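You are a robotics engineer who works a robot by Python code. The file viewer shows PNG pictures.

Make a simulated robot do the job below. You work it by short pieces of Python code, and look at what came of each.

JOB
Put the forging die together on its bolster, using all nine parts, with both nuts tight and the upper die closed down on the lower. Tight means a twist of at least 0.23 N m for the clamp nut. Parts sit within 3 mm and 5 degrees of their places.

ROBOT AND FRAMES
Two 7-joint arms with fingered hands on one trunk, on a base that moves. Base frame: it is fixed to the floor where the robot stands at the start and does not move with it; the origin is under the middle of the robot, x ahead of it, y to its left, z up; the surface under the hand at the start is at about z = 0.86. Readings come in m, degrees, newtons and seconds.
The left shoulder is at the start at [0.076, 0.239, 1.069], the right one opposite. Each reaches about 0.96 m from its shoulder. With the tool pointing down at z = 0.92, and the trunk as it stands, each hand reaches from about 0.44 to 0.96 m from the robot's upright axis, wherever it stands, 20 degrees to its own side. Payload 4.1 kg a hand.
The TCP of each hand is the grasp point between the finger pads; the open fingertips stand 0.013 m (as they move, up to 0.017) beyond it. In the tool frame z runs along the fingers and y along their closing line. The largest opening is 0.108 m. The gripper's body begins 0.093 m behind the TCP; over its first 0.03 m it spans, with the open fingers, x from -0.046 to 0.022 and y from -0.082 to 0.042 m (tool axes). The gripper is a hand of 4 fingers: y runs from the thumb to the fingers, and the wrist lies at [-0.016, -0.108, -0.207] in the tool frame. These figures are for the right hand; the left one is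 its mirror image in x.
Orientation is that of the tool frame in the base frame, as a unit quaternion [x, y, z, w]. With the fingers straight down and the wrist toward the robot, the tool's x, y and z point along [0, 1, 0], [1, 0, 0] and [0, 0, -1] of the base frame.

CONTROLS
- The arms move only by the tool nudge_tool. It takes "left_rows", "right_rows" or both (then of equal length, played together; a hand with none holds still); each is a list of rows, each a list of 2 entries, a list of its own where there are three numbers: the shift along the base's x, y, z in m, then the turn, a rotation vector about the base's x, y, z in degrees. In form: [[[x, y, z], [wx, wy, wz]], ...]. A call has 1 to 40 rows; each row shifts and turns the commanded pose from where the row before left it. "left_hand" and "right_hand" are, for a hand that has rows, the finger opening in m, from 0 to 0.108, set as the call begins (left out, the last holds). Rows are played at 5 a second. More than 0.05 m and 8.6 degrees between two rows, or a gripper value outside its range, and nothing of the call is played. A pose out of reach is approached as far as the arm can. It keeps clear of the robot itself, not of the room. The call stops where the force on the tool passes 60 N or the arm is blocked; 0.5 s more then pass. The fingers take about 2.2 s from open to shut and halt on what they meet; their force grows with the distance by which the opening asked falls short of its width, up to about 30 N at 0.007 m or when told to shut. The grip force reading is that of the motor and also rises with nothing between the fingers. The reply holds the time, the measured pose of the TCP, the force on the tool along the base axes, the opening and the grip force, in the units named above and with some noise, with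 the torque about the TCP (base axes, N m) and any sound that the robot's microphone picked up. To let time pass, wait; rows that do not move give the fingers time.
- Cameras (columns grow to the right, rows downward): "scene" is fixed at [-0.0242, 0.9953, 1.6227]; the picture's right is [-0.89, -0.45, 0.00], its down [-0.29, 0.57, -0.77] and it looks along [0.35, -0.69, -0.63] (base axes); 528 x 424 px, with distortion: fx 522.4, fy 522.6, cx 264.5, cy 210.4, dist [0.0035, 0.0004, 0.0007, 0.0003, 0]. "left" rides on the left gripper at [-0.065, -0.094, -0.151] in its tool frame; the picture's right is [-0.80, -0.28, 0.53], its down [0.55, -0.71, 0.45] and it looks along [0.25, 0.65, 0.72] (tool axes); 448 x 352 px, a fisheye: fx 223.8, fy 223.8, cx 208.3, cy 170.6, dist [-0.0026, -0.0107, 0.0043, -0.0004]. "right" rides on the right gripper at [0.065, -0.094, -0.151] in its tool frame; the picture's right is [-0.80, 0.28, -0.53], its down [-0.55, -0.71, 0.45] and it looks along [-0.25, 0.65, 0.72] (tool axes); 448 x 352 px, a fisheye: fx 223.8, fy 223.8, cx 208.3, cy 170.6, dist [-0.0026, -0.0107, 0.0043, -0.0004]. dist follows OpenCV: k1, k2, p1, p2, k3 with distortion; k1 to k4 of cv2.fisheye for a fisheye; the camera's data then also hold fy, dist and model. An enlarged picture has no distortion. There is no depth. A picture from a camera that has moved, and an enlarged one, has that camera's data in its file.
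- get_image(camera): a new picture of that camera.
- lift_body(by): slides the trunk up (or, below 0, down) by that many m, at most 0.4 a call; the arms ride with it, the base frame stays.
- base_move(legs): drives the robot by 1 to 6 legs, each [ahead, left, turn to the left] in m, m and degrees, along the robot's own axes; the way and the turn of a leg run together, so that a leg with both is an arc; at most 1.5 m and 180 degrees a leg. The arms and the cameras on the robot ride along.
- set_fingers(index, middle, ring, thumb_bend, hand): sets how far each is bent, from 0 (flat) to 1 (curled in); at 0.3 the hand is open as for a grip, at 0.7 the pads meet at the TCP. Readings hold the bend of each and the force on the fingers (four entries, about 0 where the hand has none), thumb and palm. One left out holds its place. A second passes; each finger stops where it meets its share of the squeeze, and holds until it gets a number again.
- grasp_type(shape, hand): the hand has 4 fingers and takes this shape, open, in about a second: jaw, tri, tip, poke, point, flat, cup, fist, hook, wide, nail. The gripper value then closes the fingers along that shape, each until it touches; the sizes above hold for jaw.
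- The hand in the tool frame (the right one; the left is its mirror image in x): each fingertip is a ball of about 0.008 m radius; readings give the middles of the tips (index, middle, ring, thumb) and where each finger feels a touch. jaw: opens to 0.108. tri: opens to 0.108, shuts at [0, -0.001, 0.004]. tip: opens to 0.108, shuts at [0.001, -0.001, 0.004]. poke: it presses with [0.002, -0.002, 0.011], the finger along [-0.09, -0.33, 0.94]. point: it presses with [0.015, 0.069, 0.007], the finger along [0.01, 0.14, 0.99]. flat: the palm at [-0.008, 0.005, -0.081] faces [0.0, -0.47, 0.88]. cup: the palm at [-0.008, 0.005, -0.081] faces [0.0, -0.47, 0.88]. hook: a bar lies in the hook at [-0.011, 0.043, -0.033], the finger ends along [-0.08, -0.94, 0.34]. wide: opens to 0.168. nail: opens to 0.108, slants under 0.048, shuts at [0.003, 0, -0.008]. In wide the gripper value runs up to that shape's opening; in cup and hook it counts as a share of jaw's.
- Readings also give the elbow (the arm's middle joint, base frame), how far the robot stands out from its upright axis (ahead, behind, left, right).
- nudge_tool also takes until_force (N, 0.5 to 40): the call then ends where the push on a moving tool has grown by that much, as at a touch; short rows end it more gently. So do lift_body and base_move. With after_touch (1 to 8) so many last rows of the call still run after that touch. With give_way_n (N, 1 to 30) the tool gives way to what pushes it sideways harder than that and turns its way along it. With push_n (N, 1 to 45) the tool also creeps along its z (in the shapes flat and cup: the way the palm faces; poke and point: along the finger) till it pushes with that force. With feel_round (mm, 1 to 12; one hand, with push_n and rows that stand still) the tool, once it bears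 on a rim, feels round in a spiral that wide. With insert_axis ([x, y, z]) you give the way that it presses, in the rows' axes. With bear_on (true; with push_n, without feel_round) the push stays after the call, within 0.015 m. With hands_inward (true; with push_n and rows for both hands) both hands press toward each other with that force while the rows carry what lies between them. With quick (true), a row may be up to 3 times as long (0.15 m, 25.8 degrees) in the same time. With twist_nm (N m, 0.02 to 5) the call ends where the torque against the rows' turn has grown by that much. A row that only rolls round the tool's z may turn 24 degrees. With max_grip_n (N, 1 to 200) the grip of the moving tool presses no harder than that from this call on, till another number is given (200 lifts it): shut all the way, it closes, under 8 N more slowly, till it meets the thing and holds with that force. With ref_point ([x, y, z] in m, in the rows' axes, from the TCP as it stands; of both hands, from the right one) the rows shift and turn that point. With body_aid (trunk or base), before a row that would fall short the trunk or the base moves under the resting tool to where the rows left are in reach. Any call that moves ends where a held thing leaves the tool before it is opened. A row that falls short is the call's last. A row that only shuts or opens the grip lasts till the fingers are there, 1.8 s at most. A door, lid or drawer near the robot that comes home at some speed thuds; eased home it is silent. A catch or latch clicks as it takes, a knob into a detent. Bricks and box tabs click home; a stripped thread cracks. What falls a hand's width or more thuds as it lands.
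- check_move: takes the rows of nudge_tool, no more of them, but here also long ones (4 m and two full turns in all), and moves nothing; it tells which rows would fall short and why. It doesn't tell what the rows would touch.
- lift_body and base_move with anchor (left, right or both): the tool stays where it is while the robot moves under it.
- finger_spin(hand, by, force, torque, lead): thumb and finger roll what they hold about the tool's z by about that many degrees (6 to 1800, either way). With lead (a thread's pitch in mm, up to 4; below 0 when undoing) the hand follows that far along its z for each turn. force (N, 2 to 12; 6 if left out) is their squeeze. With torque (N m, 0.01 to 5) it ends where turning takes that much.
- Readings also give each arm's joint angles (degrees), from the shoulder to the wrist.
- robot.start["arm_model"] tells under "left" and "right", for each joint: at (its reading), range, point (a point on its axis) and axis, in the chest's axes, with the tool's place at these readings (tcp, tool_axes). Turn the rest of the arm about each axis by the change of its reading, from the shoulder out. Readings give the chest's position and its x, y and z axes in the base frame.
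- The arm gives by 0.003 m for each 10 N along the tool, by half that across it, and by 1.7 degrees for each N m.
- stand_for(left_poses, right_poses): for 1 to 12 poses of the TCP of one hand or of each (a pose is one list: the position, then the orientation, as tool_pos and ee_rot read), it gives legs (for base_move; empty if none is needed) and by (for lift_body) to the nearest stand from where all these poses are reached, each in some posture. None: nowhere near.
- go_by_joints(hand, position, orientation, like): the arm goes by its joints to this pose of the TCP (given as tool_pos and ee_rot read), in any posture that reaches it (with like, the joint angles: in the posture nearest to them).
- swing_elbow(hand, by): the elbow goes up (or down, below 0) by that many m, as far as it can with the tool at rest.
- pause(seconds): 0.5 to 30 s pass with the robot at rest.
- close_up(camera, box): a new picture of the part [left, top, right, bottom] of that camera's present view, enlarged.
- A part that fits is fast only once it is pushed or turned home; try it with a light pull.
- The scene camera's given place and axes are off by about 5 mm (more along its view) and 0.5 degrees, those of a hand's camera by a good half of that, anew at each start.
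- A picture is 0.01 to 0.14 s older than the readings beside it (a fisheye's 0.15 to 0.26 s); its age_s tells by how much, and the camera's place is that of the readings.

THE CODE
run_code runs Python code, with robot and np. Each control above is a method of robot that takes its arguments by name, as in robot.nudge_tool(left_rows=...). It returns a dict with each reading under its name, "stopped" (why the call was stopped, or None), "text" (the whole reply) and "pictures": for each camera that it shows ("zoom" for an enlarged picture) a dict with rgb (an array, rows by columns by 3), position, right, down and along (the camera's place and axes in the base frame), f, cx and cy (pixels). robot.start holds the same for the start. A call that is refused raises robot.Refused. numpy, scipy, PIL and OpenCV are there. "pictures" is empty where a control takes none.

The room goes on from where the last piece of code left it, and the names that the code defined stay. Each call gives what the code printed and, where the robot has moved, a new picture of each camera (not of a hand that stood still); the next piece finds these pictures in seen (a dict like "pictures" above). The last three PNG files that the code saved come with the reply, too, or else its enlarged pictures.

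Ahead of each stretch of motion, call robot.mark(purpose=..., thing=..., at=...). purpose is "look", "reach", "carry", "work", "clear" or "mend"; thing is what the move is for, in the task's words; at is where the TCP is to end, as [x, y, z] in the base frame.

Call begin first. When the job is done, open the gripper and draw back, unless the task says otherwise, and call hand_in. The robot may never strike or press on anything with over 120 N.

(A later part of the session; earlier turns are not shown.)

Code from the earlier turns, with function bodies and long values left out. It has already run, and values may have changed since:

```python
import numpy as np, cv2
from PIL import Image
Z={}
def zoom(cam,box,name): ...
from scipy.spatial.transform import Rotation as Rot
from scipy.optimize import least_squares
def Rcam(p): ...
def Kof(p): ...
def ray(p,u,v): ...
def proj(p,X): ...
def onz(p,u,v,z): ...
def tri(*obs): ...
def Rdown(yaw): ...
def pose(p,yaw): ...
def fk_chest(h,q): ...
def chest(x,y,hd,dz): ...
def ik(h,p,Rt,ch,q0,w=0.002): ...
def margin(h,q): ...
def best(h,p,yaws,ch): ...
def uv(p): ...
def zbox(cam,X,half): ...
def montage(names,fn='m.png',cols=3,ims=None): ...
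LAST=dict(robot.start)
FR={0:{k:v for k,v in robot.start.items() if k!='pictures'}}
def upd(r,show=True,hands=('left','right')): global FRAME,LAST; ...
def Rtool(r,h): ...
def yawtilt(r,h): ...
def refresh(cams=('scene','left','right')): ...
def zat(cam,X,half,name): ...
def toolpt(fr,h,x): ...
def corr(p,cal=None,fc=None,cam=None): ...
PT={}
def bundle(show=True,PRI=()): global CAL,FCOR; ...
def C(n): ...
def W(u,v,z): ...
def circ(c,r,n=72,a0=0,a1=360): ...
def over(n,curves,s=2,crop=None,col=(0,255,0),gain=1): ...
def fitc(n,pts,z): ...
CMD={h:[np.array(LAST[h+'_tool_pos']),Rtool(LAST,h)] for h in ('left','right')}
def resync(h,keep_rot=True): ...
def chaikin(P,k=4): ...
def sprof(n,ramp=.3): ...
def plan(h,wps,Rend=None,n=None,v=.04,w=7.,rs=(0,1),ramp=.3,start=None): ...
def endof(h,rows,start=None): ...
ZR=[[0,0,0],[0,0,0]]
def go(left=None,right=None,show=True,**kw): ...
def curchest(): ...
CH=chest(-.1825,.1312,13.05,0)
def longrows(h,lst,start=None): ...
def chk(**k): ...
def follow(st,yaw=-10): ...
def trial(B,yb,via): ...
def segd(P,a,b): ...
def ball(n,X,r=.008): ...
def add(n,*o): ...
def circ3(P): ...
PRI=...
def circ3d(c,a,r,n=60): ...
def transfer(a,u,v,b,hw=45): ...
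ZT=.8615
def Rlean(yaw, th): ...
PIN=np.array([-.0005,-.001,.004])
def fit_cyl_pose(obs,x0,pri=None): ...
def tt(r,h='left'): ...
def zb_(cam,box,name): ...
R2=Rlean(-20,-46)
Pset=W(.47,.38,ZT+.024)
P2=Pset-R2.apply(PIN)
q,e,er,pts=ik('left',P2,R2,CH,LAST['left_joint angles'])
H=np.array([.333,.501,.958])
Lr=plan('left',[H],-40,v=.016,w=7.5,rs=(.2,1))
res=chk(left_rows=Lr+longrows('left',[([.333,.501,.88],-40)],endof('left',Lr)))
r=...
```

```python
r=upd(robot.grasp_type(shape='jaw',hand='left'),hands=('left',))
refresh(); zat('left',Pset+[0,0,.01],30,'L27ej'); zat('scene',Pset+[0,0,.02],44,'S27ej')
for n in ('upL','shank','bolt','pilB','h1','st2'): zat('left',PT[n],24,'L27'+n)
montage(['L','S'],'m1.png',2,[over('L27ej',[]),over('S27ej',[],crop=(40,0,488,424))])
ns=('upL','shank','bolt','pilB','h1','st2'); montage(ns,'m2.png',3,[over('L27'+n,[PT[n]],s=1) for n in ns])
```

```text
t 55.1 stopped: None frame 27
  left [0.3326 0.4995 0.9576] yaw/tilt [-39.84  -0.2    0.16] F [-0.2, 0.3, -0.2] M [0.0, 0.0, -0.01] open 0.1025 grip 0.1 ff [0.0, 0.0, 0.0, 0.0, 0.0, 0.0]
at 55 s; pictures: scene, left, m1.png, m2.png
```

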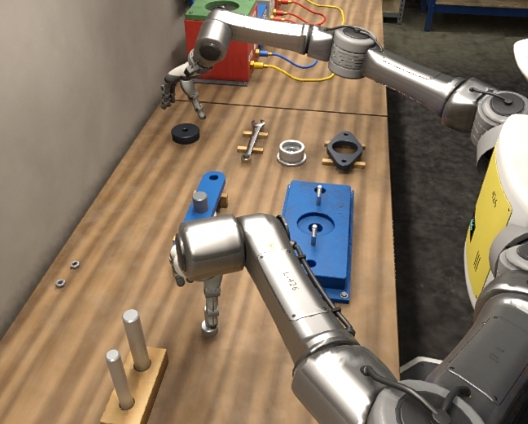

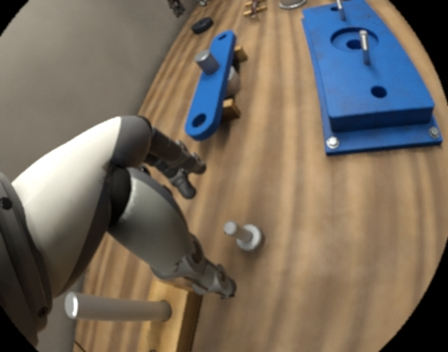

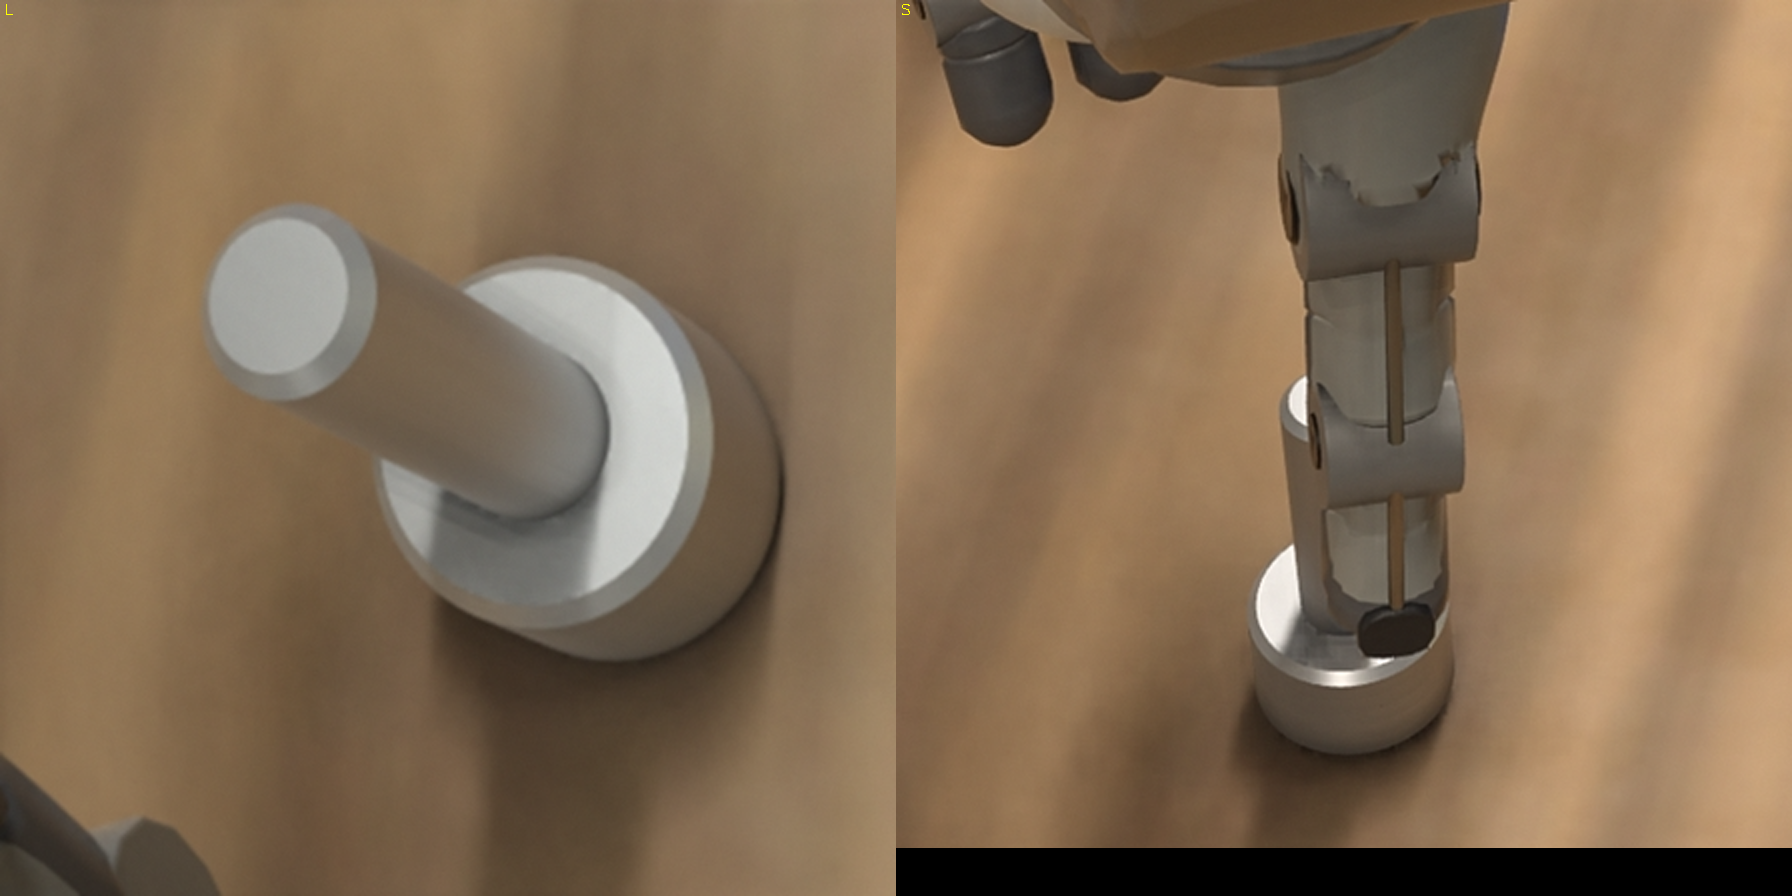

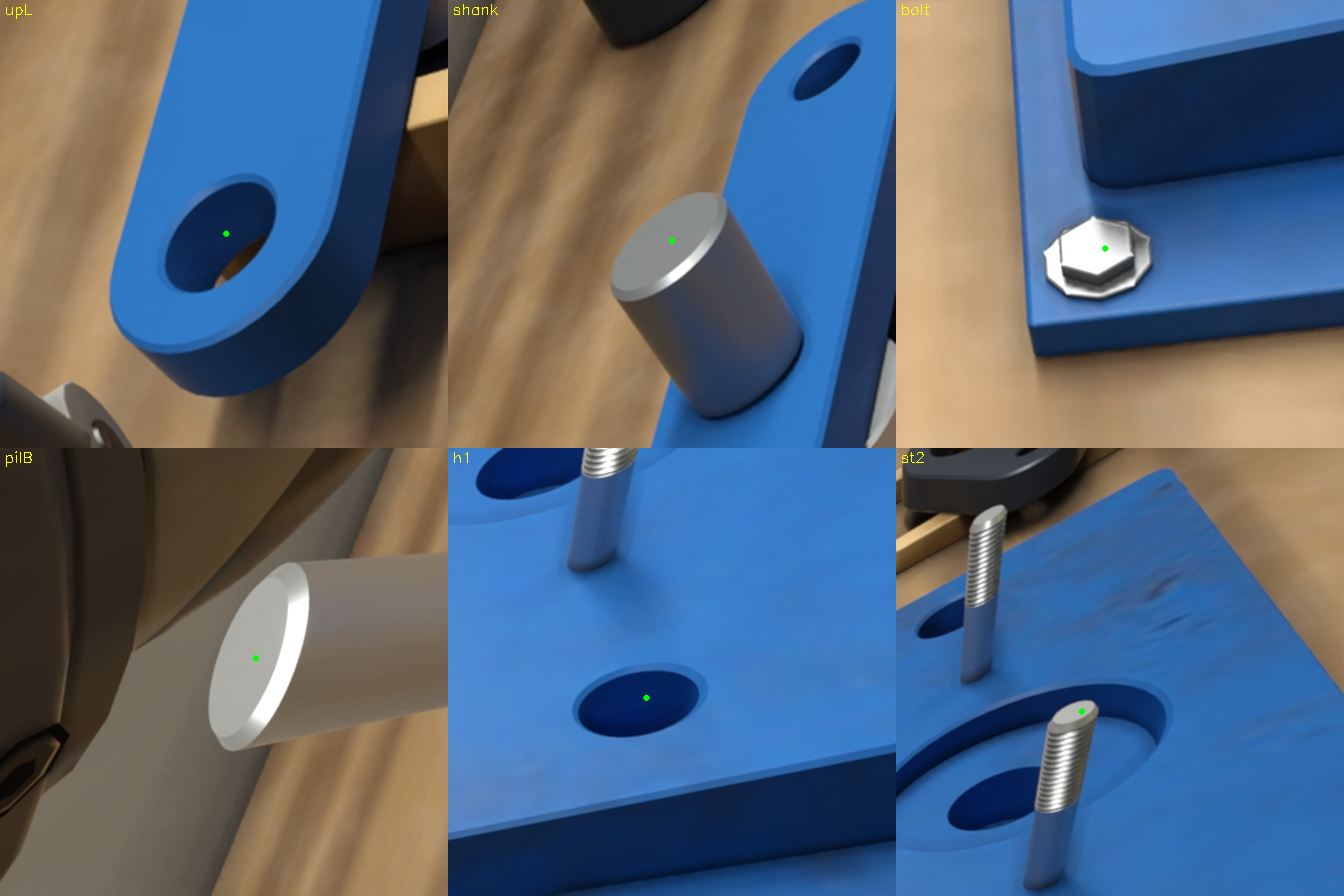

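```python
for h in ('left','right'):
    D={}
    for n,p in Z.items():
        if p['cam']==h: D[p['frame']]=p
    for fr,p in sorted(D.items()):
        r=FR[fr]; Rt=Rtool(r,h); Rr=Rt.inv()*Rot.from_matrix(Rcam(p).T)
        if fr==0: R00=Rr
        print(h,fr,(Rt.inv().apply(p['position']-np.array(r[h+'_tool_pos']))*1000).round(1),np.degrees((Rr*R00.inv()).as_rotvec()).round(2))
add('upL',('L27upL',219,234)); add('shank',('L27shank',219,240)); add('upR',('L27shank',378,68)); add('bolt',('L27bolt',200,246,2)); add('pilB',('L27pilB',251,209,2)); add('h1',('L27h1',192,252)); add('st2',('L27st2',178,265)); add('st1',('L27st2',93,67))
SIGF=np.r_[[.0006]*3,[np.radians(.13)]*3]
bundle(PRI=PRI)
e3=onz(C('L27ej'),139,148,PT['ejtop'][2]); print(e3)
print(fitc('L27ej',[(270,133.5),(320,155),(343,210),(330,262),(290,297),(245,300),(200,265)],PT['ejtop'][2]-.045), onz(C('S27ej'),40+(1349-896)/2,602/2,PT['ejtop'][2]-.045))
```

```text
left 0 [ -66.9  -93.8 -150.2] [0. 0. 0.]
left 1 [ -64.8  -94.4 -151.2] [ 0.14  0.28 -0.07]
left 2 [ -66.2  -92.4 -151.5] [ 0.1   0.2  -0.07]
left 4 [ -67.   -93.5 -150.6] [ 0.09  0.11 -0.06]
left 6 [ -65.3  -92.7 -149.7] [-0.04  0.01 -0.04]
left 7 [ -65.   -93.5 -150.8] [ 0.15  0.   -0.09]
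left 8 [ -67.3  -93.2 -149. ] [ 0.17 -0.08 -0.01]
left 10 [ -65.7  -93.6 -148.8] [ 0.1   0.05 -0.07]
left 12 [ -63.4  -93.4 -149.9] [ 0.13  0.07 -0.11]
left 14 [ -63.4  -93.4 -149.9] [ 0.12  0.07 -0.11]
left 15 [ -66.2  -94.2 -151.1] [ 0.21 -0.12  0.  ]
left 16 [ -66.5  -94.3 -151. ] [ 0.2  -0.01 -0.03]
left 17 [ -64.5  -93.7 -149.7] [ 0.09  0.17 -0.1 ]
left 19 [ -64.3  -93.8 -149.7] [0.15 0.18 0.04]
left 20 [ -64.8  -95.1 -149.1] [ 0.13 -0.   -0.06]
left 21 [ -64.6  -95.1 -149.1] [ 0.19 -0.    0.09]
left 22 [ -66.4  -94.4 -150.1] [-0.05  0.2   0.02]
left 25 [ -67.   -94.5 -151.2] [ 0.02  0.15 -0.2 ]
left 27 [ -64.7  -93.3 -151.7] [ 0.06  0.08 -0.07]
right 0 [  67.   -92.4 -152.6] [0. 0. 0.]
right 1 [  65.5  -91.7 -152.1] [0.02 0.11 0.09]
right 2 [  65.5  -93.1 -152.2] [-0.04 -0.18  0.03]
right 4 [  63.8  -92.  -150.6] [-0.03 -0.19 -0.05]
cost 43.38137174937897
scene [ 3.1 -7.1  7.3] [-0.2  -0.15 -0.09] sd [1.4 1.6 1.4] [0.07 0.06 0.09]
left [ 0.3 -3.2  3.7] [ 0.24 -0.07 -0.12] sd [0.6 0.7 1. ] [0.09 0.09 0.08]
right [-5.6 -2.  -0.4] [-0.21 -0.14  0.14] sd [1.  0.9 1.2] [0.13 0.13 0.12]
('left', 0) [-0.   0.2 -0.2] [-0.07 -0.01 -0.04]
('left', 1) [-0.1  0.2  0.4] [0.23 0.01 0.06]
('left', 2) [-0.1 -1.  -0.9] [ 0.07 -0.08  0.03]
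('left', 4) [-0.1 -0.3 -0.1] [ 0.02  0.05 -0.02]
('left', 6) [ 0.3 -0.3  0.1] [0.03 0.04 0.04]
('left', 8) [0.3 0.9 0.9] [-0.16  0.09 -0.08]
('left', 16) [ 0.6  0.3 -0.2] [-0.09  0.06 -0.05]
('left', 27) [-0.4 -0.1 -0.1] [-0.04 -0.08  0.03]
('right', 0) [ 0.  -0.3 -0.1] [0.1  0.01 0.  ]
('right', 1) [-0.8  0.5  0.5] [-0.    0.01 -0.06]
('right', 2) [ 0.2 -0.  -0.6] [-0.07 -0.02  0.03]
('right', 4) [ 0.3 -0.1  0.1] [ 0.02  0.06 -0.02]
ejtop [0.6535 0.4184 0.9245] uv [0.7495 0.2012] sd [0.8 0.7 1. ]
nut1 [0.6624 0.4823 0.8695] uv [0.7772 0.2595] sd [1.  0.7 1.1]
nut2 [0.6517 0.5339 0.8695] uv [0.7827 0.3119] sd [1.  0.7 1.1]
pad [ 0.7402 -0.0448  0.8842] uv [ 0.692  -0.2665] sd [1.1 1.3 1.2]
upL [0.4583 0.375  0.9132] uv [0.5502 0.2188] sd [0.7 0.6 1. ]
upR [0.5303 0.1478 0.9134] uv [ 0.5502 -0.0195] sd [0.8 0.9 1. ]
shank [0.4942 0.2613 0.9502] uv [0.5501 0.0997] sd [0.8 0.8 1. ]
pilB [0.3785 0.6266 1.0187] uv [0.5502 0.4828] sd [0.8 0.6 1.1]
pilS [0.3575 0.693  1.0187] uv [0.5503 0.5525] sd [0.9 0.6 1.2]
wr [ 0.5274 -0.0064  0.882 ] uv [ 0.5007 -0.1655] sd [0.8 1.1 1.1]
bolt [0.2739 0.3621 0.878 ] uv [0.3706 0.2623] sd [0.7 0.7 1.2]
h1 [0.2214 0.2989 0.9047] uv [0.3014 0.218 ] sd [0.7 0.8 1.2]
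ejtop2 [0.651  0.4171 0.9245] uv [0.7466 0.2008] sd [0.7 0.6 1. ]
h2 [0.2934 0.0719 0.9047] uv [ 0.3014 -0.0202] sd [0.7 1.1 1.2]
st1 [0.2775 0.1229 0.9541] uv [0.3017 0.0333] sd [0.7 1.  1.1]
st2 [0.2378 0.248  0.9541] uv [0.3016 0.1645] sd [0.7 0.8 1.1]
ch [0.2574 0.1854 0.8924] uv [0.3014 0.0989] sd [0.7 0.9 1.3]
rh1 [ 0.3344 -0.2191  0.8857] uv [ 0.2525 -0.3099] sd [1.8 7.5 4.6]
rh2 [ 0.2936 -0.0922  0.8857] uv [ 0.252  -0.1767] sd [1.2 5.7 4.6]
[('known', 'S1pad', array([-2.2, -8.9])), ('known', 'S4ej', array([-0.1,  4.3])), ('known', 'S4ej', array([-1.1,  2.7])), ('known', 'S4ej', array([-0.1,  3.9])), ('known', 'S4ej', array([0.4, 4. ])), ('known', 'S4pad', array([-0.3, -2.6]))]
[0.3322 0.4988 0.9245]
(array([0.3325, 0.4988, 0.8795]), np.float64(0.013582948764424339), np.float64(7.322337796439836e-05)) [0.3309 0.4989 0.8795]
at 55 s; pictures: none, as the robot has not moved
```

```python
BC=(PT['h1']+PT['h2'])/2
CMD['left'][0]=np.array([.3328,.4998,.9578])
G=np.array([.3317,.4988,.8785])-Rdown(-40).apply([.0005,.0005,0])
Lr=plan('left',[G],v=.02)
res=chk(left_rows=Lr+longrows('left',[([G[0],G[1],1.0],-40),([BC[0]+.05,BC[1]+.03,1.0],-40),([BC[0],BC[1],.98],-40),([BC[0],BC[1],.902],-40)],endof('left',Lr))); print(len(Lr),res)
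if res==['every row is in reach']:
    robot.mark(purpose='reach',thing='ejector pin',at=[float(x) for x in G])
    r=go(Lr,left_hand=.05); tt(r)
    r=go([ZR],left_hand=0,max_grip_n=20); tt(r)
    r=upd(robot.pause(seconds=.5),hands=('left',)); tt(r)
    refresh(); zat('left',G,55,'L30ej'); zat('scene',G+[0,0,.02],50,'S30ej')
    montage(['L','S'],'m1.png',2,[over('L30ej',[]),over('S30ej',[],crop=(40,0,488,424))])
```

```text
5 ['every row is in reach']
t 56.6 stopped: None frame 28
   ["left joints allow a turn about the tool's z of: [190.0, -140.0]"]
  left [0.3318 0.5005 0.8791] yaw/tilt [-39.95  -0.1    0.21] F [0.2, 0.4, -0.3] M [-0.01, 0.0, -0.03] open 0.0495 grip 0.0 ff [0.1, 0.0, 0.0, 0.0, 0.0, 0.1]
   cmd [0.331  0.4987 0.8785] meas-cmd mm [0.8 1.8 0.6] rot [0.21 0.1  0.05] elbow [-0.0442, 0.7451, 1.1502] q [75.9, 82.9, -77.3, 125.6, 88.6, -41.8, 8.5]
   tips [[-0.0078, 0.0307, 0.0035], [0.0105, 0.0324, 0.0045], [0.0278, 0.0328, 0.0004], [0.0018, -0.0288, 0.0021]] touch None meanF None
t 58.5 stopped: None frame 29
   ["left joints allow a turn about the tool's z of: [190.0, -140.0]"]
  left [0.3315 0.5007 0.8793] yaw/tilt [-39.84  -0.15   0.06] F [-0.1, 0.2, 0.6] M [0.0, 0.0, -0.03] open 0.0228 grip 15.2 ff [8.2, 3.9, 0.0, 0.1, 11.4, 0.1]
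   cmd [0.331  0.4987 0.8785] meas-cmd mm [0.5 2.  0.8] rot [0.06 0.15 0.16] elbow [-0.0442, 0.7451, 1.1502] q [75.9, 83.0, -77.3, 125.6, 88.6, -41.8, 8.5]
   tips [[-0.0093, 0.0184, 0.0026], [0.0098, 0.0177, 0.0041], [0.0274, 0.0128, -0.0003], [0.0009, -0.0201, 0.0027]] touch [[-0.0055, 0.014, 0.0044], [0.0061, 0.0133, 0.0048], None, [0.0001, -0.0135, 0.003]] meanF [0.1, -0.06, 0.11]
t 59.0 stopped: None frame 30
  left [0.3317 0.5006 0.8795] yaw/tilt [-39.84  -0.1    0.21] F [-0.5, -0.2, -0.7] M [-0.01, -0.02, 0.0] open 0.021 grip 17.3 ff [9.5, 5.4, 0.0, 0.0, 14.2, 0.0]
   tips [[-0.0091, 0.0178, 0.0043], [0.0097, 0.0164, 0.0039], [0.0274, 0.0113, 0.0001], [0.0009, -0.0201, 0.0027]] touch [[-0.0065, 0.0138, 0.0049], [0.0059, 0.0123, 0.0042], None, [-0.0002, -0.015, 0.0022]] meanF [0.3, 0.51, 0.56]
at 59 s; pictures: scene, left, m1.png
```

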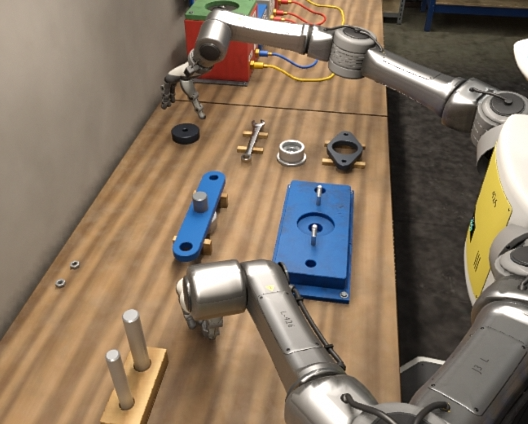

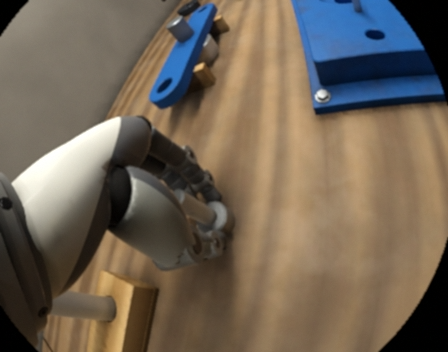

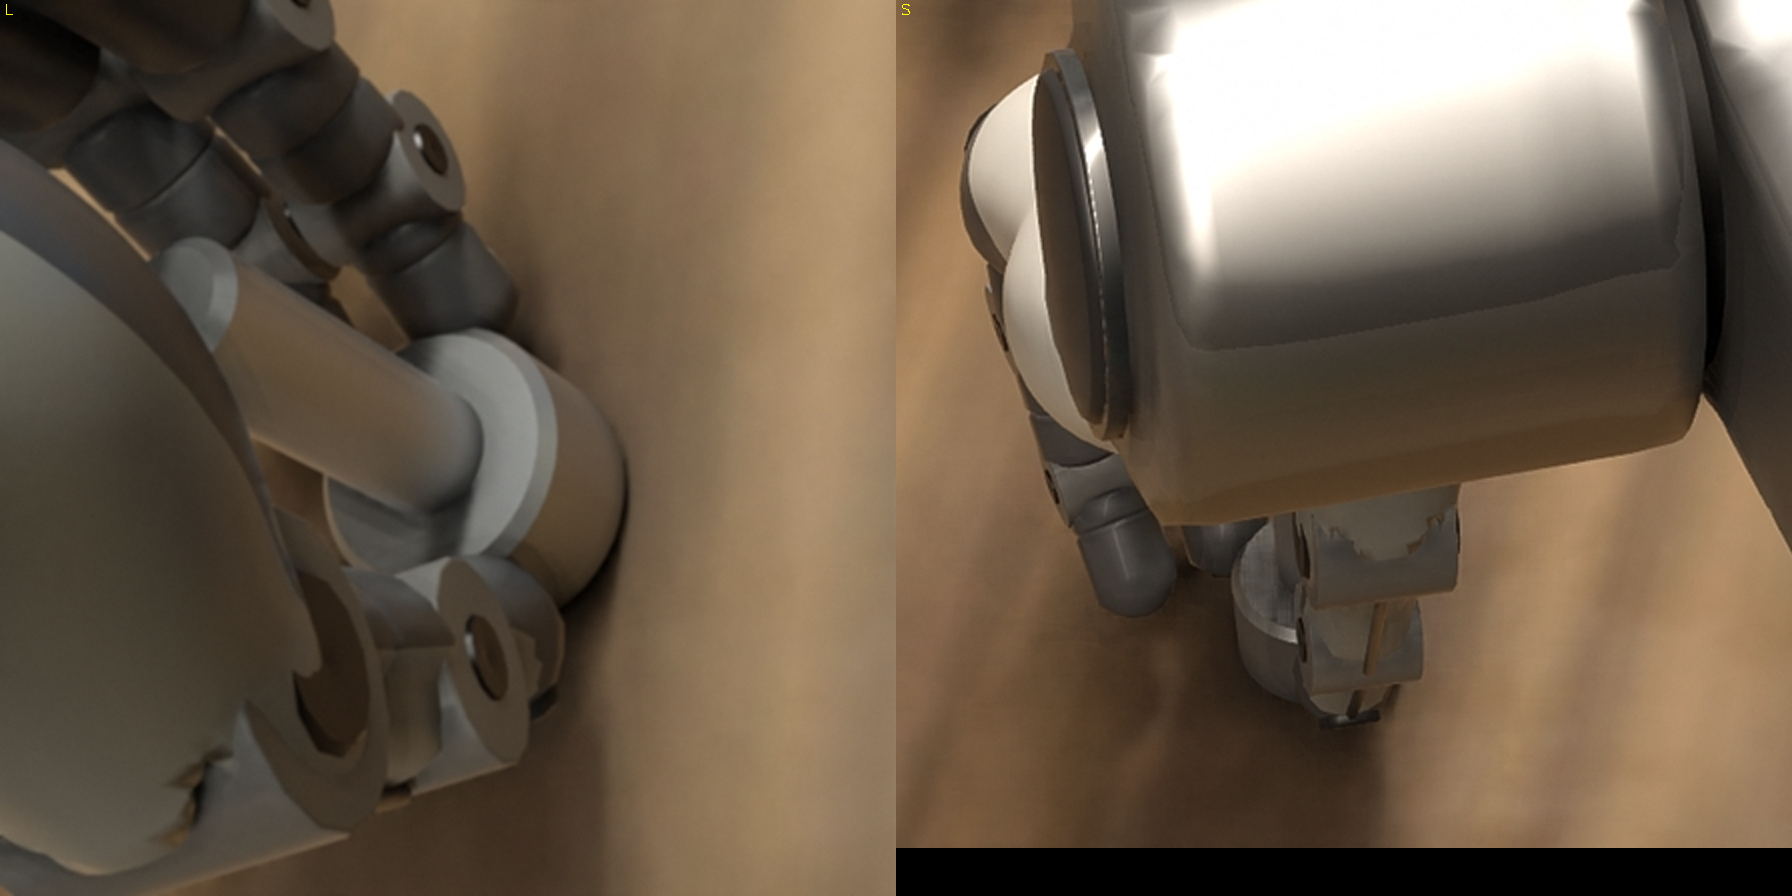

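```python
CMD['left'][0]=np.array([.3316,.5003,.8793])
box=zbox('left',G,55); zb_('left',box,'t0')
robot.mark(purpose='carry',thing='ejector pin',at=[float(BC[0]),float(BC[1]),.905])
r=go(plan('left',[CMD['left'][0]+[0,0,.012]],n=3)+[ZR,ZR]); tt(r); zb_('left',box,'t1')
r=upd(robot.pause(seconds=1),hands=('left',)); tt(r); zb_('left',box,'t2')
montage(['t0','t1','t2'],'m1.png',3)
```

```text
t 60.5 stopped: None frame 31
   ["left joints allow a turn about the tool's z of: [190.0, -140.0]"]
  left [0.3316 0.4995 0.8908] yaw/tilt [-39.84  -0.1    0.21] F [-0.2, 0.2, -1.6] M [-0.02, 0.0, -0.01] open 0.0193 grip 19.7 ff [12.6, 6.5, 0.0, 0.0, 17.5, 0.0]
   cmd [0.3316 0.5003 0.8913] meas-cmd mm [ 0.  -0.8 -0.5] rot [0.21 0.1  0.16] elbow [-0.0428, 0.745, 1.1521] q [76.9, 83.3, -76.5, 125.8, 90.1, -42.9, 8.4]
   tips [[-0.0091, 0.019, 0.0045], [0.0099, 0.0154, 0.0041], [0.0274, 0.0113, 0.0001], [0.0009, -0.0199, 0.0035]] touch [[-0.0072, 0.0151, 0.0047], [0.0066, 0.0121, 0.0045], None, [0.0002, -0.0143, 0.0028]] meanF [-0.01, -0.16, -1.28]
t 61.5 stopped: None frame 32
  left [0.3316 0.4995 0.8907] yaw/tilt [-39.84  -0.1    0.21] F [-0.3, 0.2, -2.1] M [0.02, 0.01, 0.0] open 0.0197 grip 20.4 ff [13.1, 6.4, 0.1, 0.0, 17.6, 0.0]
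   tips [[-0.0091, 0.019, 0.0045], [0.0099, 0.0154, 0.0041], [0.0274, 0.0113, 0.0001], [0.0009, -0.0199, 0.0035]] touch [[-0.0068, 0.0151, 0.0047], [0.0073, 0.0127, 0.0041], None, [-0.0001, -0.0143, 0.0029]] meanF [-0.08, -0.14, -1.71]
at 62 s; pictures: scene, left, m1.png
```

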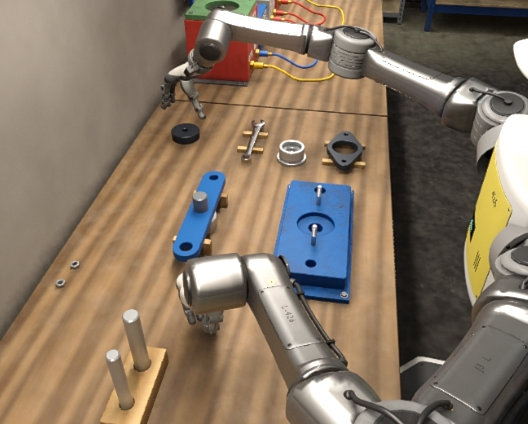

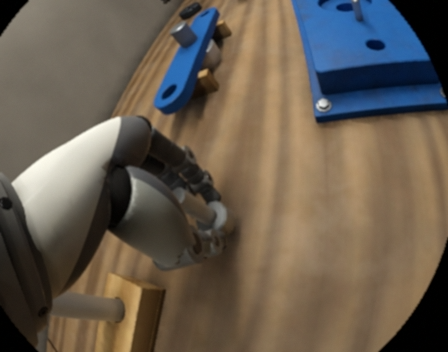

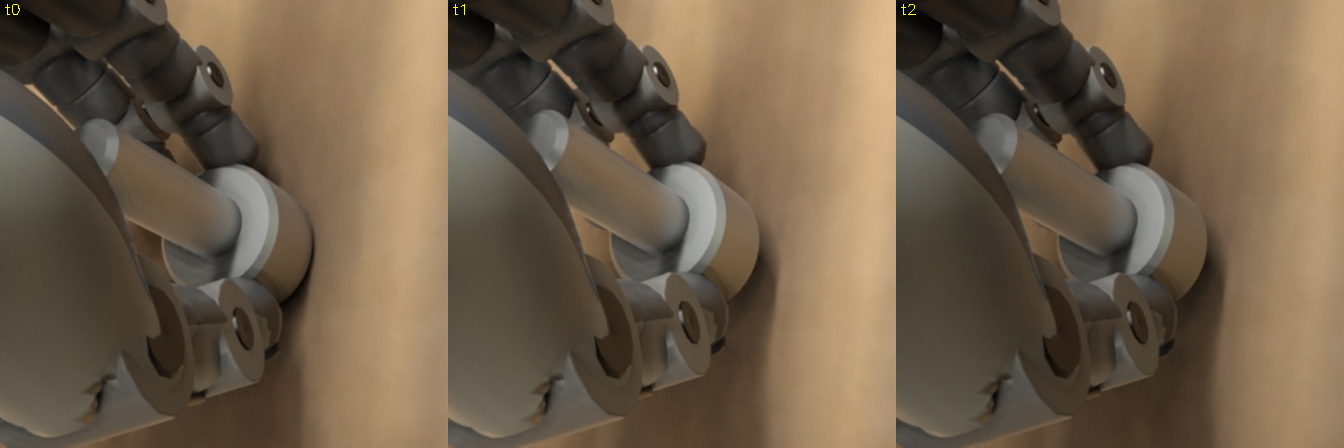

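```python
T=BC-Rdown(-40).apply([-.0003,.0005,0]); p=CMD['left'][0]
Lr=plan('left',[[p[0],p[1],.985],[T[0]+.025,T[1]+.05,.995],[T[0],T[1],.99],[T[0],T[1],.932]],-40,v=.034)
P=np.cumsum([a for a,b in Lr],0)+p; print(np.array([uv(x) for x in P]))
res=chk(left_rows=Lr); print(len(Lr),res)
if res==['every row is in reach']:
    r=go(Lr+[ZR,ZR]); tt(r)
    refresh(); zat('left',BC+[0,0,.005],62,'L33bol'); zat('scene',BC+[0,0,.03],50,'S33bol'); zat('left',PT['st1'],30,'L33st1'); zat('left',PT['h2'],24,'L33h2')
    montage(['L','S'],'m1.png',2,[over('L33bol',[circ(BC,.0405),circ(PT['ch'],.0158)],gain=1.3),over('S33bol',[circ(BC,.0405)],crop=(40,0,488,424))])
```

```text
[[0.4674 0.3766 0.8964]
 [0.4674 0.3766 0.911 ]
 [0.4669 0.3758 0.9339]
 [0.4618 0.3663 0.9603]
 [0.4488 0.3421 0.9766]
 [0.4337 0.3138 0.9842]
 [0.4183 0.285  0.9882]
 [0.4028 0.2561 0.9901]
 [0.3871 0.2271 0.9912]
 [0.3711 0.1983 0.9922]
 [0.3547 0.1698 0.993 ]
 [0.3374 0.1418 0.9933]
 [0.3177 0.1163 0.9919]
 [0.303  0.1012 0.9745]
 [0.3014 0.0995 0.9517]
 [0.3014 0.0995 0.9371]
 [0.3014 0.0995 0.932 ]]
17 ['every row is in reach']
t 66.6 stopped: None frame 33
   ["left joints allow a turn about the tool's z of: [240.0, -10.0]"]
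  left [0.2556 0.1837 0.9322] yaw/tilt [-40.2   0.    0. ] F [0.0, 0.0, -1.1] M [0.01, -0.01, 0.0] open 0.0193 grip 19.9 ff [13.6, 8.0, 0.0, 0.1, 17.3, 0.0]
   cmd [0.2572 0.1859 0.932 ] meas-cmd mm [-1.6 -2.2  0.2] rot [ 0.   0.  -0.2] elbow [0.1568, 0.6071, 1.1632] q [92.4, 48.1, -79.4, 143.3, 58.1, -64.1, 71.9]
   tips [[-0.0091, 0.019, 0.0045], [0.0089, 0.0156, 0.0038], [0.0274, 0.0113, 0.0001], [0.0009, -0.02, 0.0024]] touch [[-0.0079, 0.0151, 0.0041], [0.0063, 0.0128, 0.0043], None, [-0.0001, -0.014, 0.0026]] meanF [0.04, 0.14, -1.58]
at 67 s; pictures: scene, left, m1.png
```

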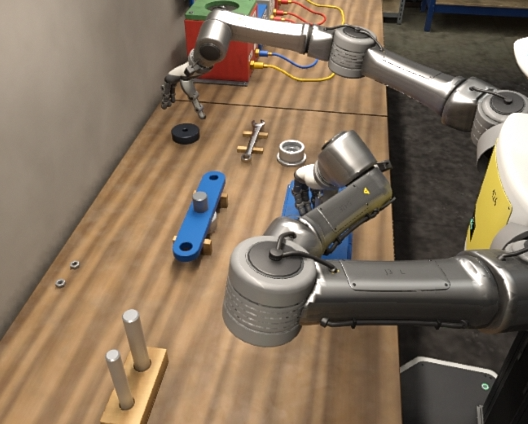

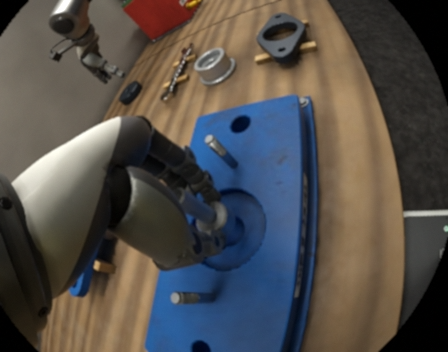

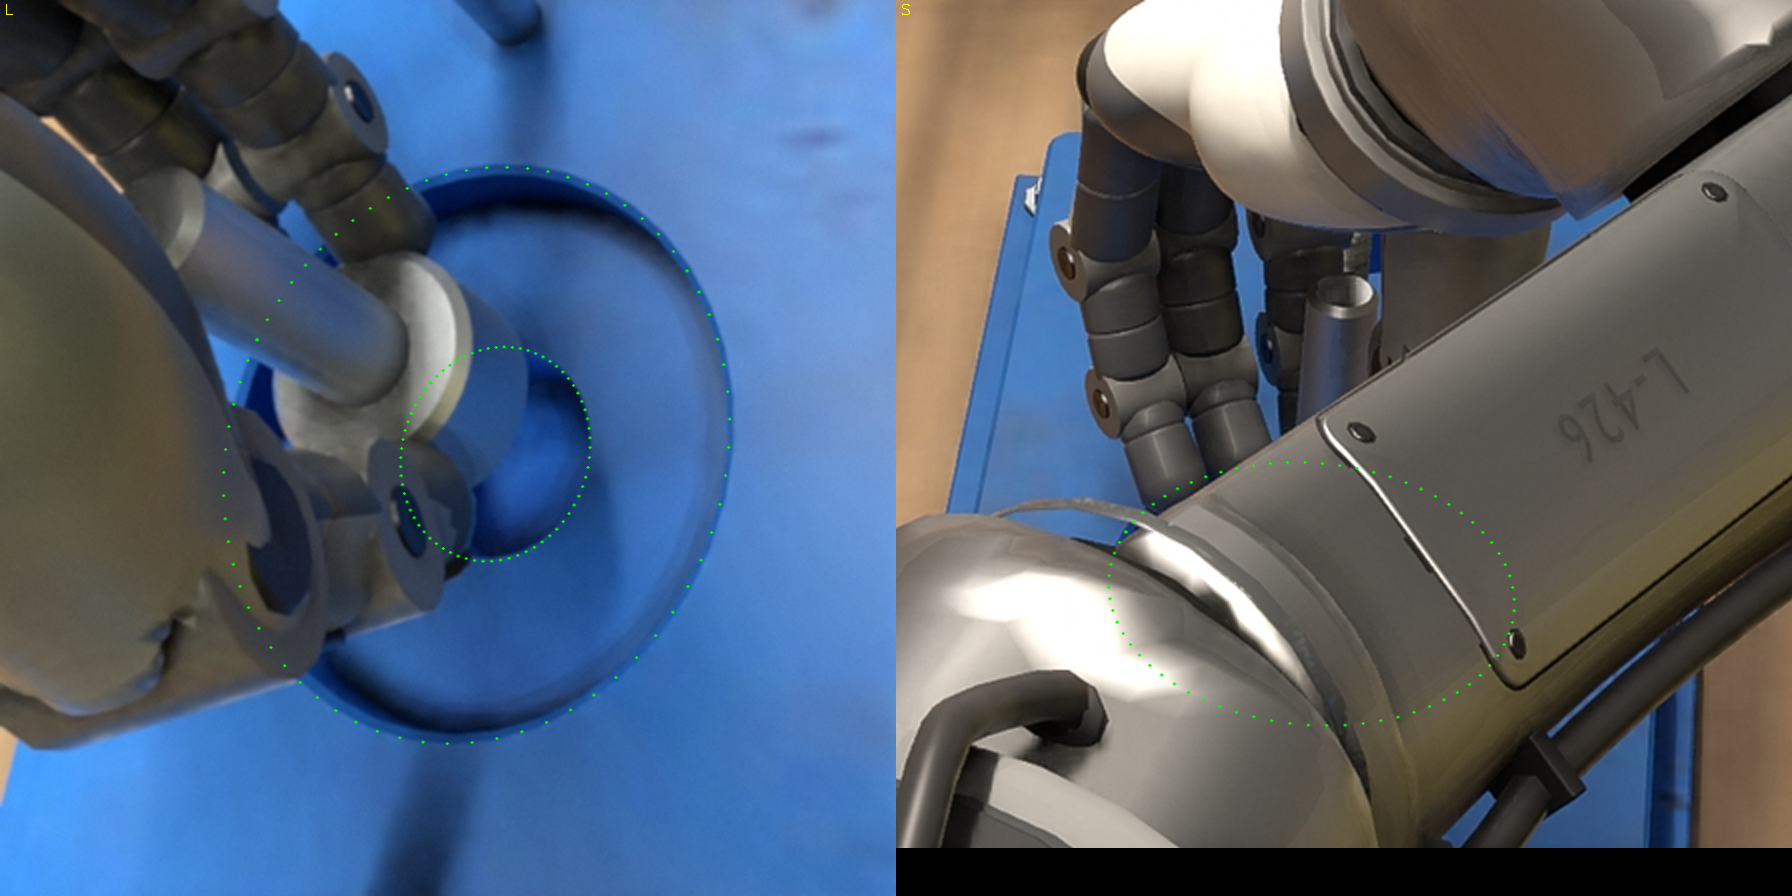

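```python
from scipy.ndimage import map_coordinates, gaussian_filter
def edgefit(n,c,r,arcs=((0,360),),pol=0,w=5,fixr=False,it=3,chan=None,sig=1.0,thr=1.0,step=4):
    p=C(n); im=Z[n]['rgb'].astype(float); g=gaussian_filter(im.mean(2) if chan is None else im@np.array(chan),sig); c=np.array(c,float)
    for k in range(it):
        ang=np.radians(np.concatenate([np.arange(a,b,step) for a,b in arcs])); d=np.stack([np.cos(ang),np.sin(ang),0*ang],1)
        q=proj(p,c+r*d); tq=proj(p,c+r*np.stack([np.cos(ang+.01),np.sin(ang+.01),0*ang],1))-q; nn=np.stack([tq[:,1],-tq[:,0]],1); nn/=np.linalg.norm(nn,axis=1)[:,None]
        nn*=np.sign(((proj(p,c+(r+.001)*d)-q)*nn).sum(1))[:,None]
        ww=w if k==0 else min(w,3); s=np.arange(-ww,ww+.01,.25); pts=[];pix=[]
        for qi,ni in zip(q,nn):
            if not(ww<qi[0]<g.shape[1]-ww and ww<qi[1]<g.shape[0]-ww): continue
            pr=map_coordinates(g,[qi[1]+s*ni[1],qi[0]+s*ni[0]],order=1); gr=np.gradient(gaussian_filter(pr,2))*4; gr=np.abs(gr) if pol==0 else gr*pol
            j=gr.argmax()
            if gr[j]>thr and 0<j<len(s)-1: e=qi+s[j]*ni; pix.append(e); pts.append(onz(p,e[0],e[1],c[2]))
        pts=np.array(pts); r0=r
        f=lambda x:np.linalg.norm(pts[:,:2]-x[:2],axis=1)-(r0 if fixr else x[2])
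        so=least_squares(f,np.r_[c[:2],r],loss='cauchy',f_scale=.00015,x_scale=.001); c[:2]=so.x[:2]; r=r0 if fixr else so.x[2]
    return c,r,float(np.median(np.abs(so.fun))),pts
def ang_of(n,c,u,v): P=onz(C(n),u,v,c[2])-c; return np.degrees(np.arctan2(P[1],P[0]))
dz=C('L33bol')['position'][2]-C('L30ej')['position'][2]; zh=.8795+dz; print(zh)
c0=np.array([.2556,.1837,zh]); print([round(ang_of('L33bol',c0,u/2,v/2)) for u,v in((400,262),(455,330),(425,425),(285,400))],[round(ang_of('L33bol',BC,u/2,v/2)) for u,v in((440,175),(730,400),(320,700))])
c1,r1,e1,p1=edgefit('L33bol',c0,.0136,arcs=((-200,-60),),pol=-1,w=6,fixr=True); print(c1,r1,e1,len(p1))
c2,r2,e2,p2=edgefit('L33bol',BC,.0405,arcs=((-260,-70),),pol=1,w=4); print(c2,r2,e2,len(p2))
print('offset mm',(c2-c1)[:2]*1000)
Image.fromarray(over('L33bol',[p1,p2,circ(c1,r1,30)],s=3,crop=(100,60,400,400),gain=1.3)).save('m1.png')
```

```text
0.9323093041083206
[-83, -140, 164, 41] [-59, -154, 87]
[0.2568 0.1823 0.9323] 0.0136 6.860559130109252e-05 35
[0.2571 0.185  0.9047] 0.040649930645833166 5.4890587208141634e-05 48
offset mm [0.35   2.7558]
at 67 s; pictures: m1.png
```

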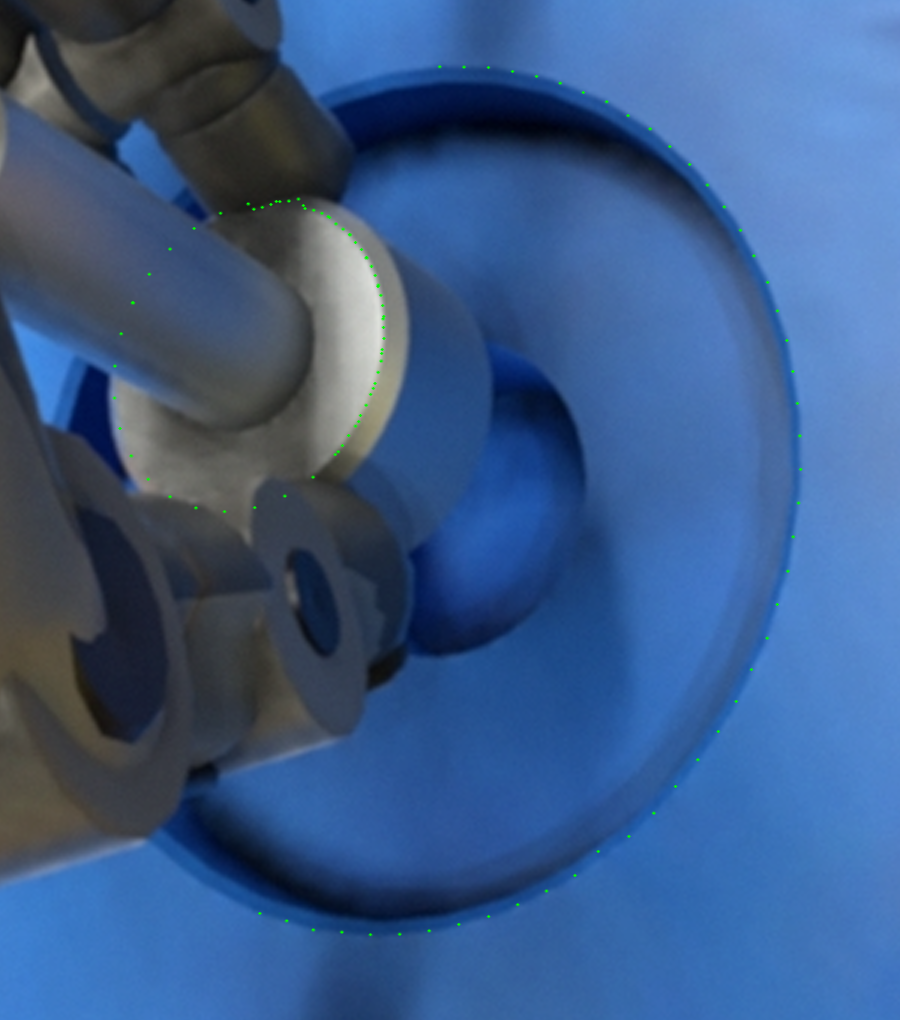

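```python
p=CMD['left'][0]+[.001,.0024,0]
Lr=plan('left',[p-[0,0,.010],p-[0,0,.016],p-[0,0,.032]],n=9,ramp=.15); print(chk(left_rows=Lr))
r=go(Lr,until_force=3); tt(r)
r=upd(robot.pause(seconds=.5),hands=('left',)); tt(r)
refresh(); zat('left',BC-[0,0,.005],55,'L35bol')
Image.fromarray(over('L35bol',[circ(PT['ch'],.0158,30)],gain=1.3)).save('m1.png')
```

```text
['every row is in reach']
t 68.9 stopped: stopped in row 9 (left hand): the force on the tool changed by as much as was asked; the commanded pose now lies on the row's line, as far along as the tool got frame 34
   ["left joints allow a turn about the tool's z of: [240.0, -10.0]", "stopped in row 9 (left hand): the force on the tool changed by as much as was asked; the commanded pose now lies on the row's line, as far along as the tool got"]
  left [0.2578 0.1867 0.906 ] yaw/tilt [-40.2    0.15  -0.06] F [0.8, -0.9, -1.3] M [-0.04, -0.08, 0.0] open 0.02 grip 19.7 ff [16.2, 8.6, 0.1, 0.1, 17.4, 0.0]
   cmd [0.2582 0.1883 0.9   ] meas-cmd mm [-0.4 -1.6  6. ] rot [-0.06 -0.15 -0.2 ] elbow [0.1589, 0.6128, 1.1332] q [88.5, 47.1, -81.5, 143.3, 52.6, -64.6, 72.1]
   tips [[-0.0083, 0.0173, 0.0041], [0.0099, 0.0164, 0.0041], [0.0274, 0.0113, 0.0001], [0.0009, -0.02, 0.0024]] touch [[-0.0069, 0.0153, 0.0045], [0.0063, 0.0123, 0.0037], None, [0.0001, -0.0137, 0.0026]] meanF None
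t 69.4 stopped: None frame 35
  left [0.2577 0.1866 0.906 ] yaw/tilt [-40.2    0.15  -0.06] F [-0.1, -0.4, -1.1] M [-0.04, -0.01, 0.0] open 0.02 grip 19.4 ff [16.0, 8.5, 0.0, 0.0, 17.5, 0.0]
   tips [[-0.0083, 0.0173, 0.0041], [0.0099, 0.0164, 0.0041], [0.0274, 0.0113, 0.0001], [0.0009, -0.02, 0.0024]] touch [[-0.0071, 0.0153, 0.0042], [0.006, 0.0121, 0.0035], None, [-0.0001, -0.0147, 0.0022]] meanF [0.71, -0.24, -0.91]
at 69 s; pictures: scene, left, m1.png
```

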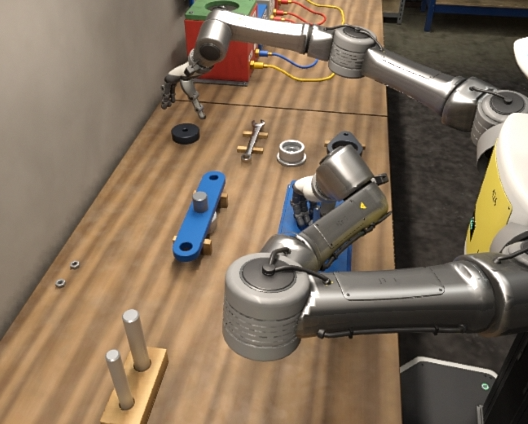

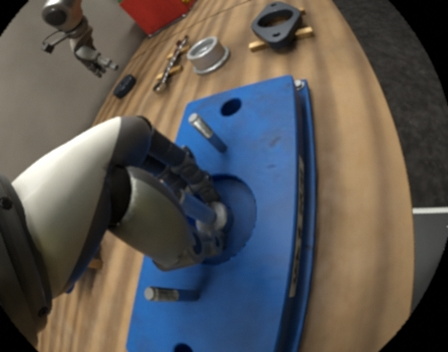

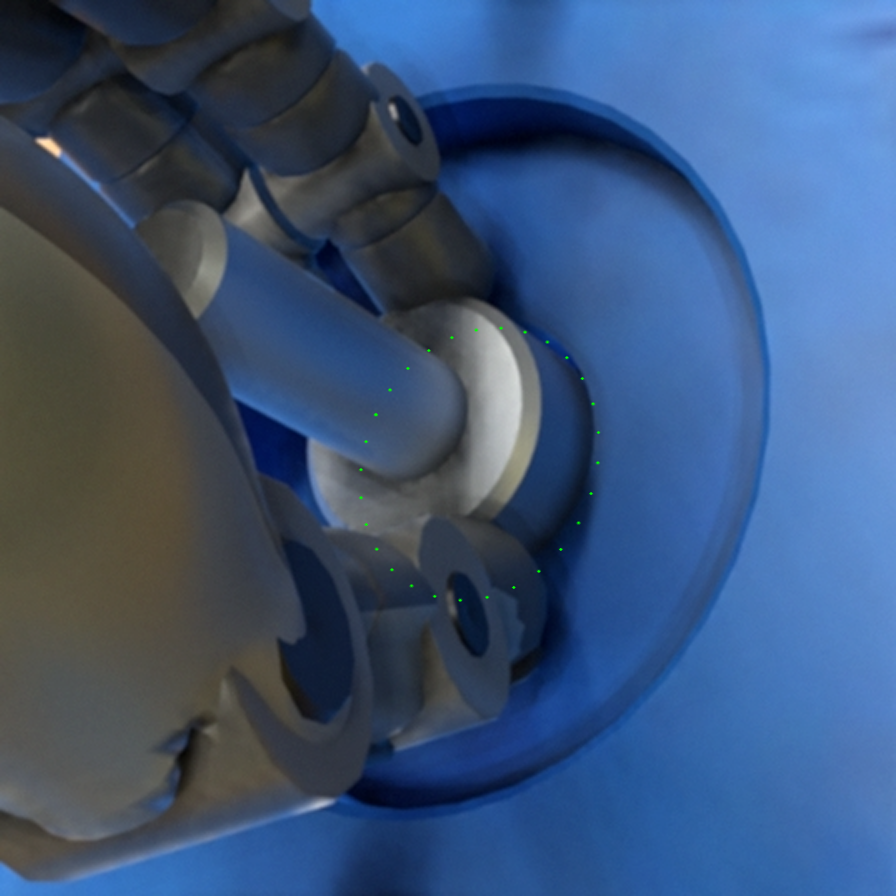

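```python
robot.mark(purpose='clear',thing='ejector pin',at=[.258,.187,1.0])
r=go([ZR],left_hand=.04); tt(r)
refresh(); zat('left',BC-[0,0,.005],55,'L36bol')
zc=PT['ch']
Image.fromarray(over('L36bol',[circ(zc,.0158,30),circ(zc+[0,0,.045],.0058,20)],gain=1.3)).save('m1.png')
```

```text
t 71.1 stopped: None frame 36
   ["left joints allow a turn about the tool's z of: [240.0, -10.0]"]
  left [0.2535 0.1878 0.9054] yaw/tilt [-40.2   -0.1   -0.05] F [-9.3, 2.6, 1.4] M [0.01, 0.04, 0.13] open 0.0381 grip 0.0 ff [0.1, 1.8, 10.5, 0.1, 1.7, 0.0]
   cmd [0.2578 0.1867 0.906 ] meas-cmd mm [-4.3  1.1 -0.6] rot [-0.05  0.1  -0.2 ] elbow [0.1627, 0.6131, 1.1367] q [88.5, 47.2, -81.5, 143.6, 52.9, -64.7, 72.3]
   tips [[-0.0084, 0.0292, 0.0051], [0.0102, 0.0279, 0.004], [0.0269, 0.022, -0.0022], [0.0015, -0.0259, 0.002]] touch [None, [0.0109, 0.0432, 0.0014], [0.0302, 0.0285, 0.0036], [0.0026, -0.0354, 0.003]] meanF [-3.13, 0.67, 0.3]
at 71 s; pictures: scene, left, m1.png
```

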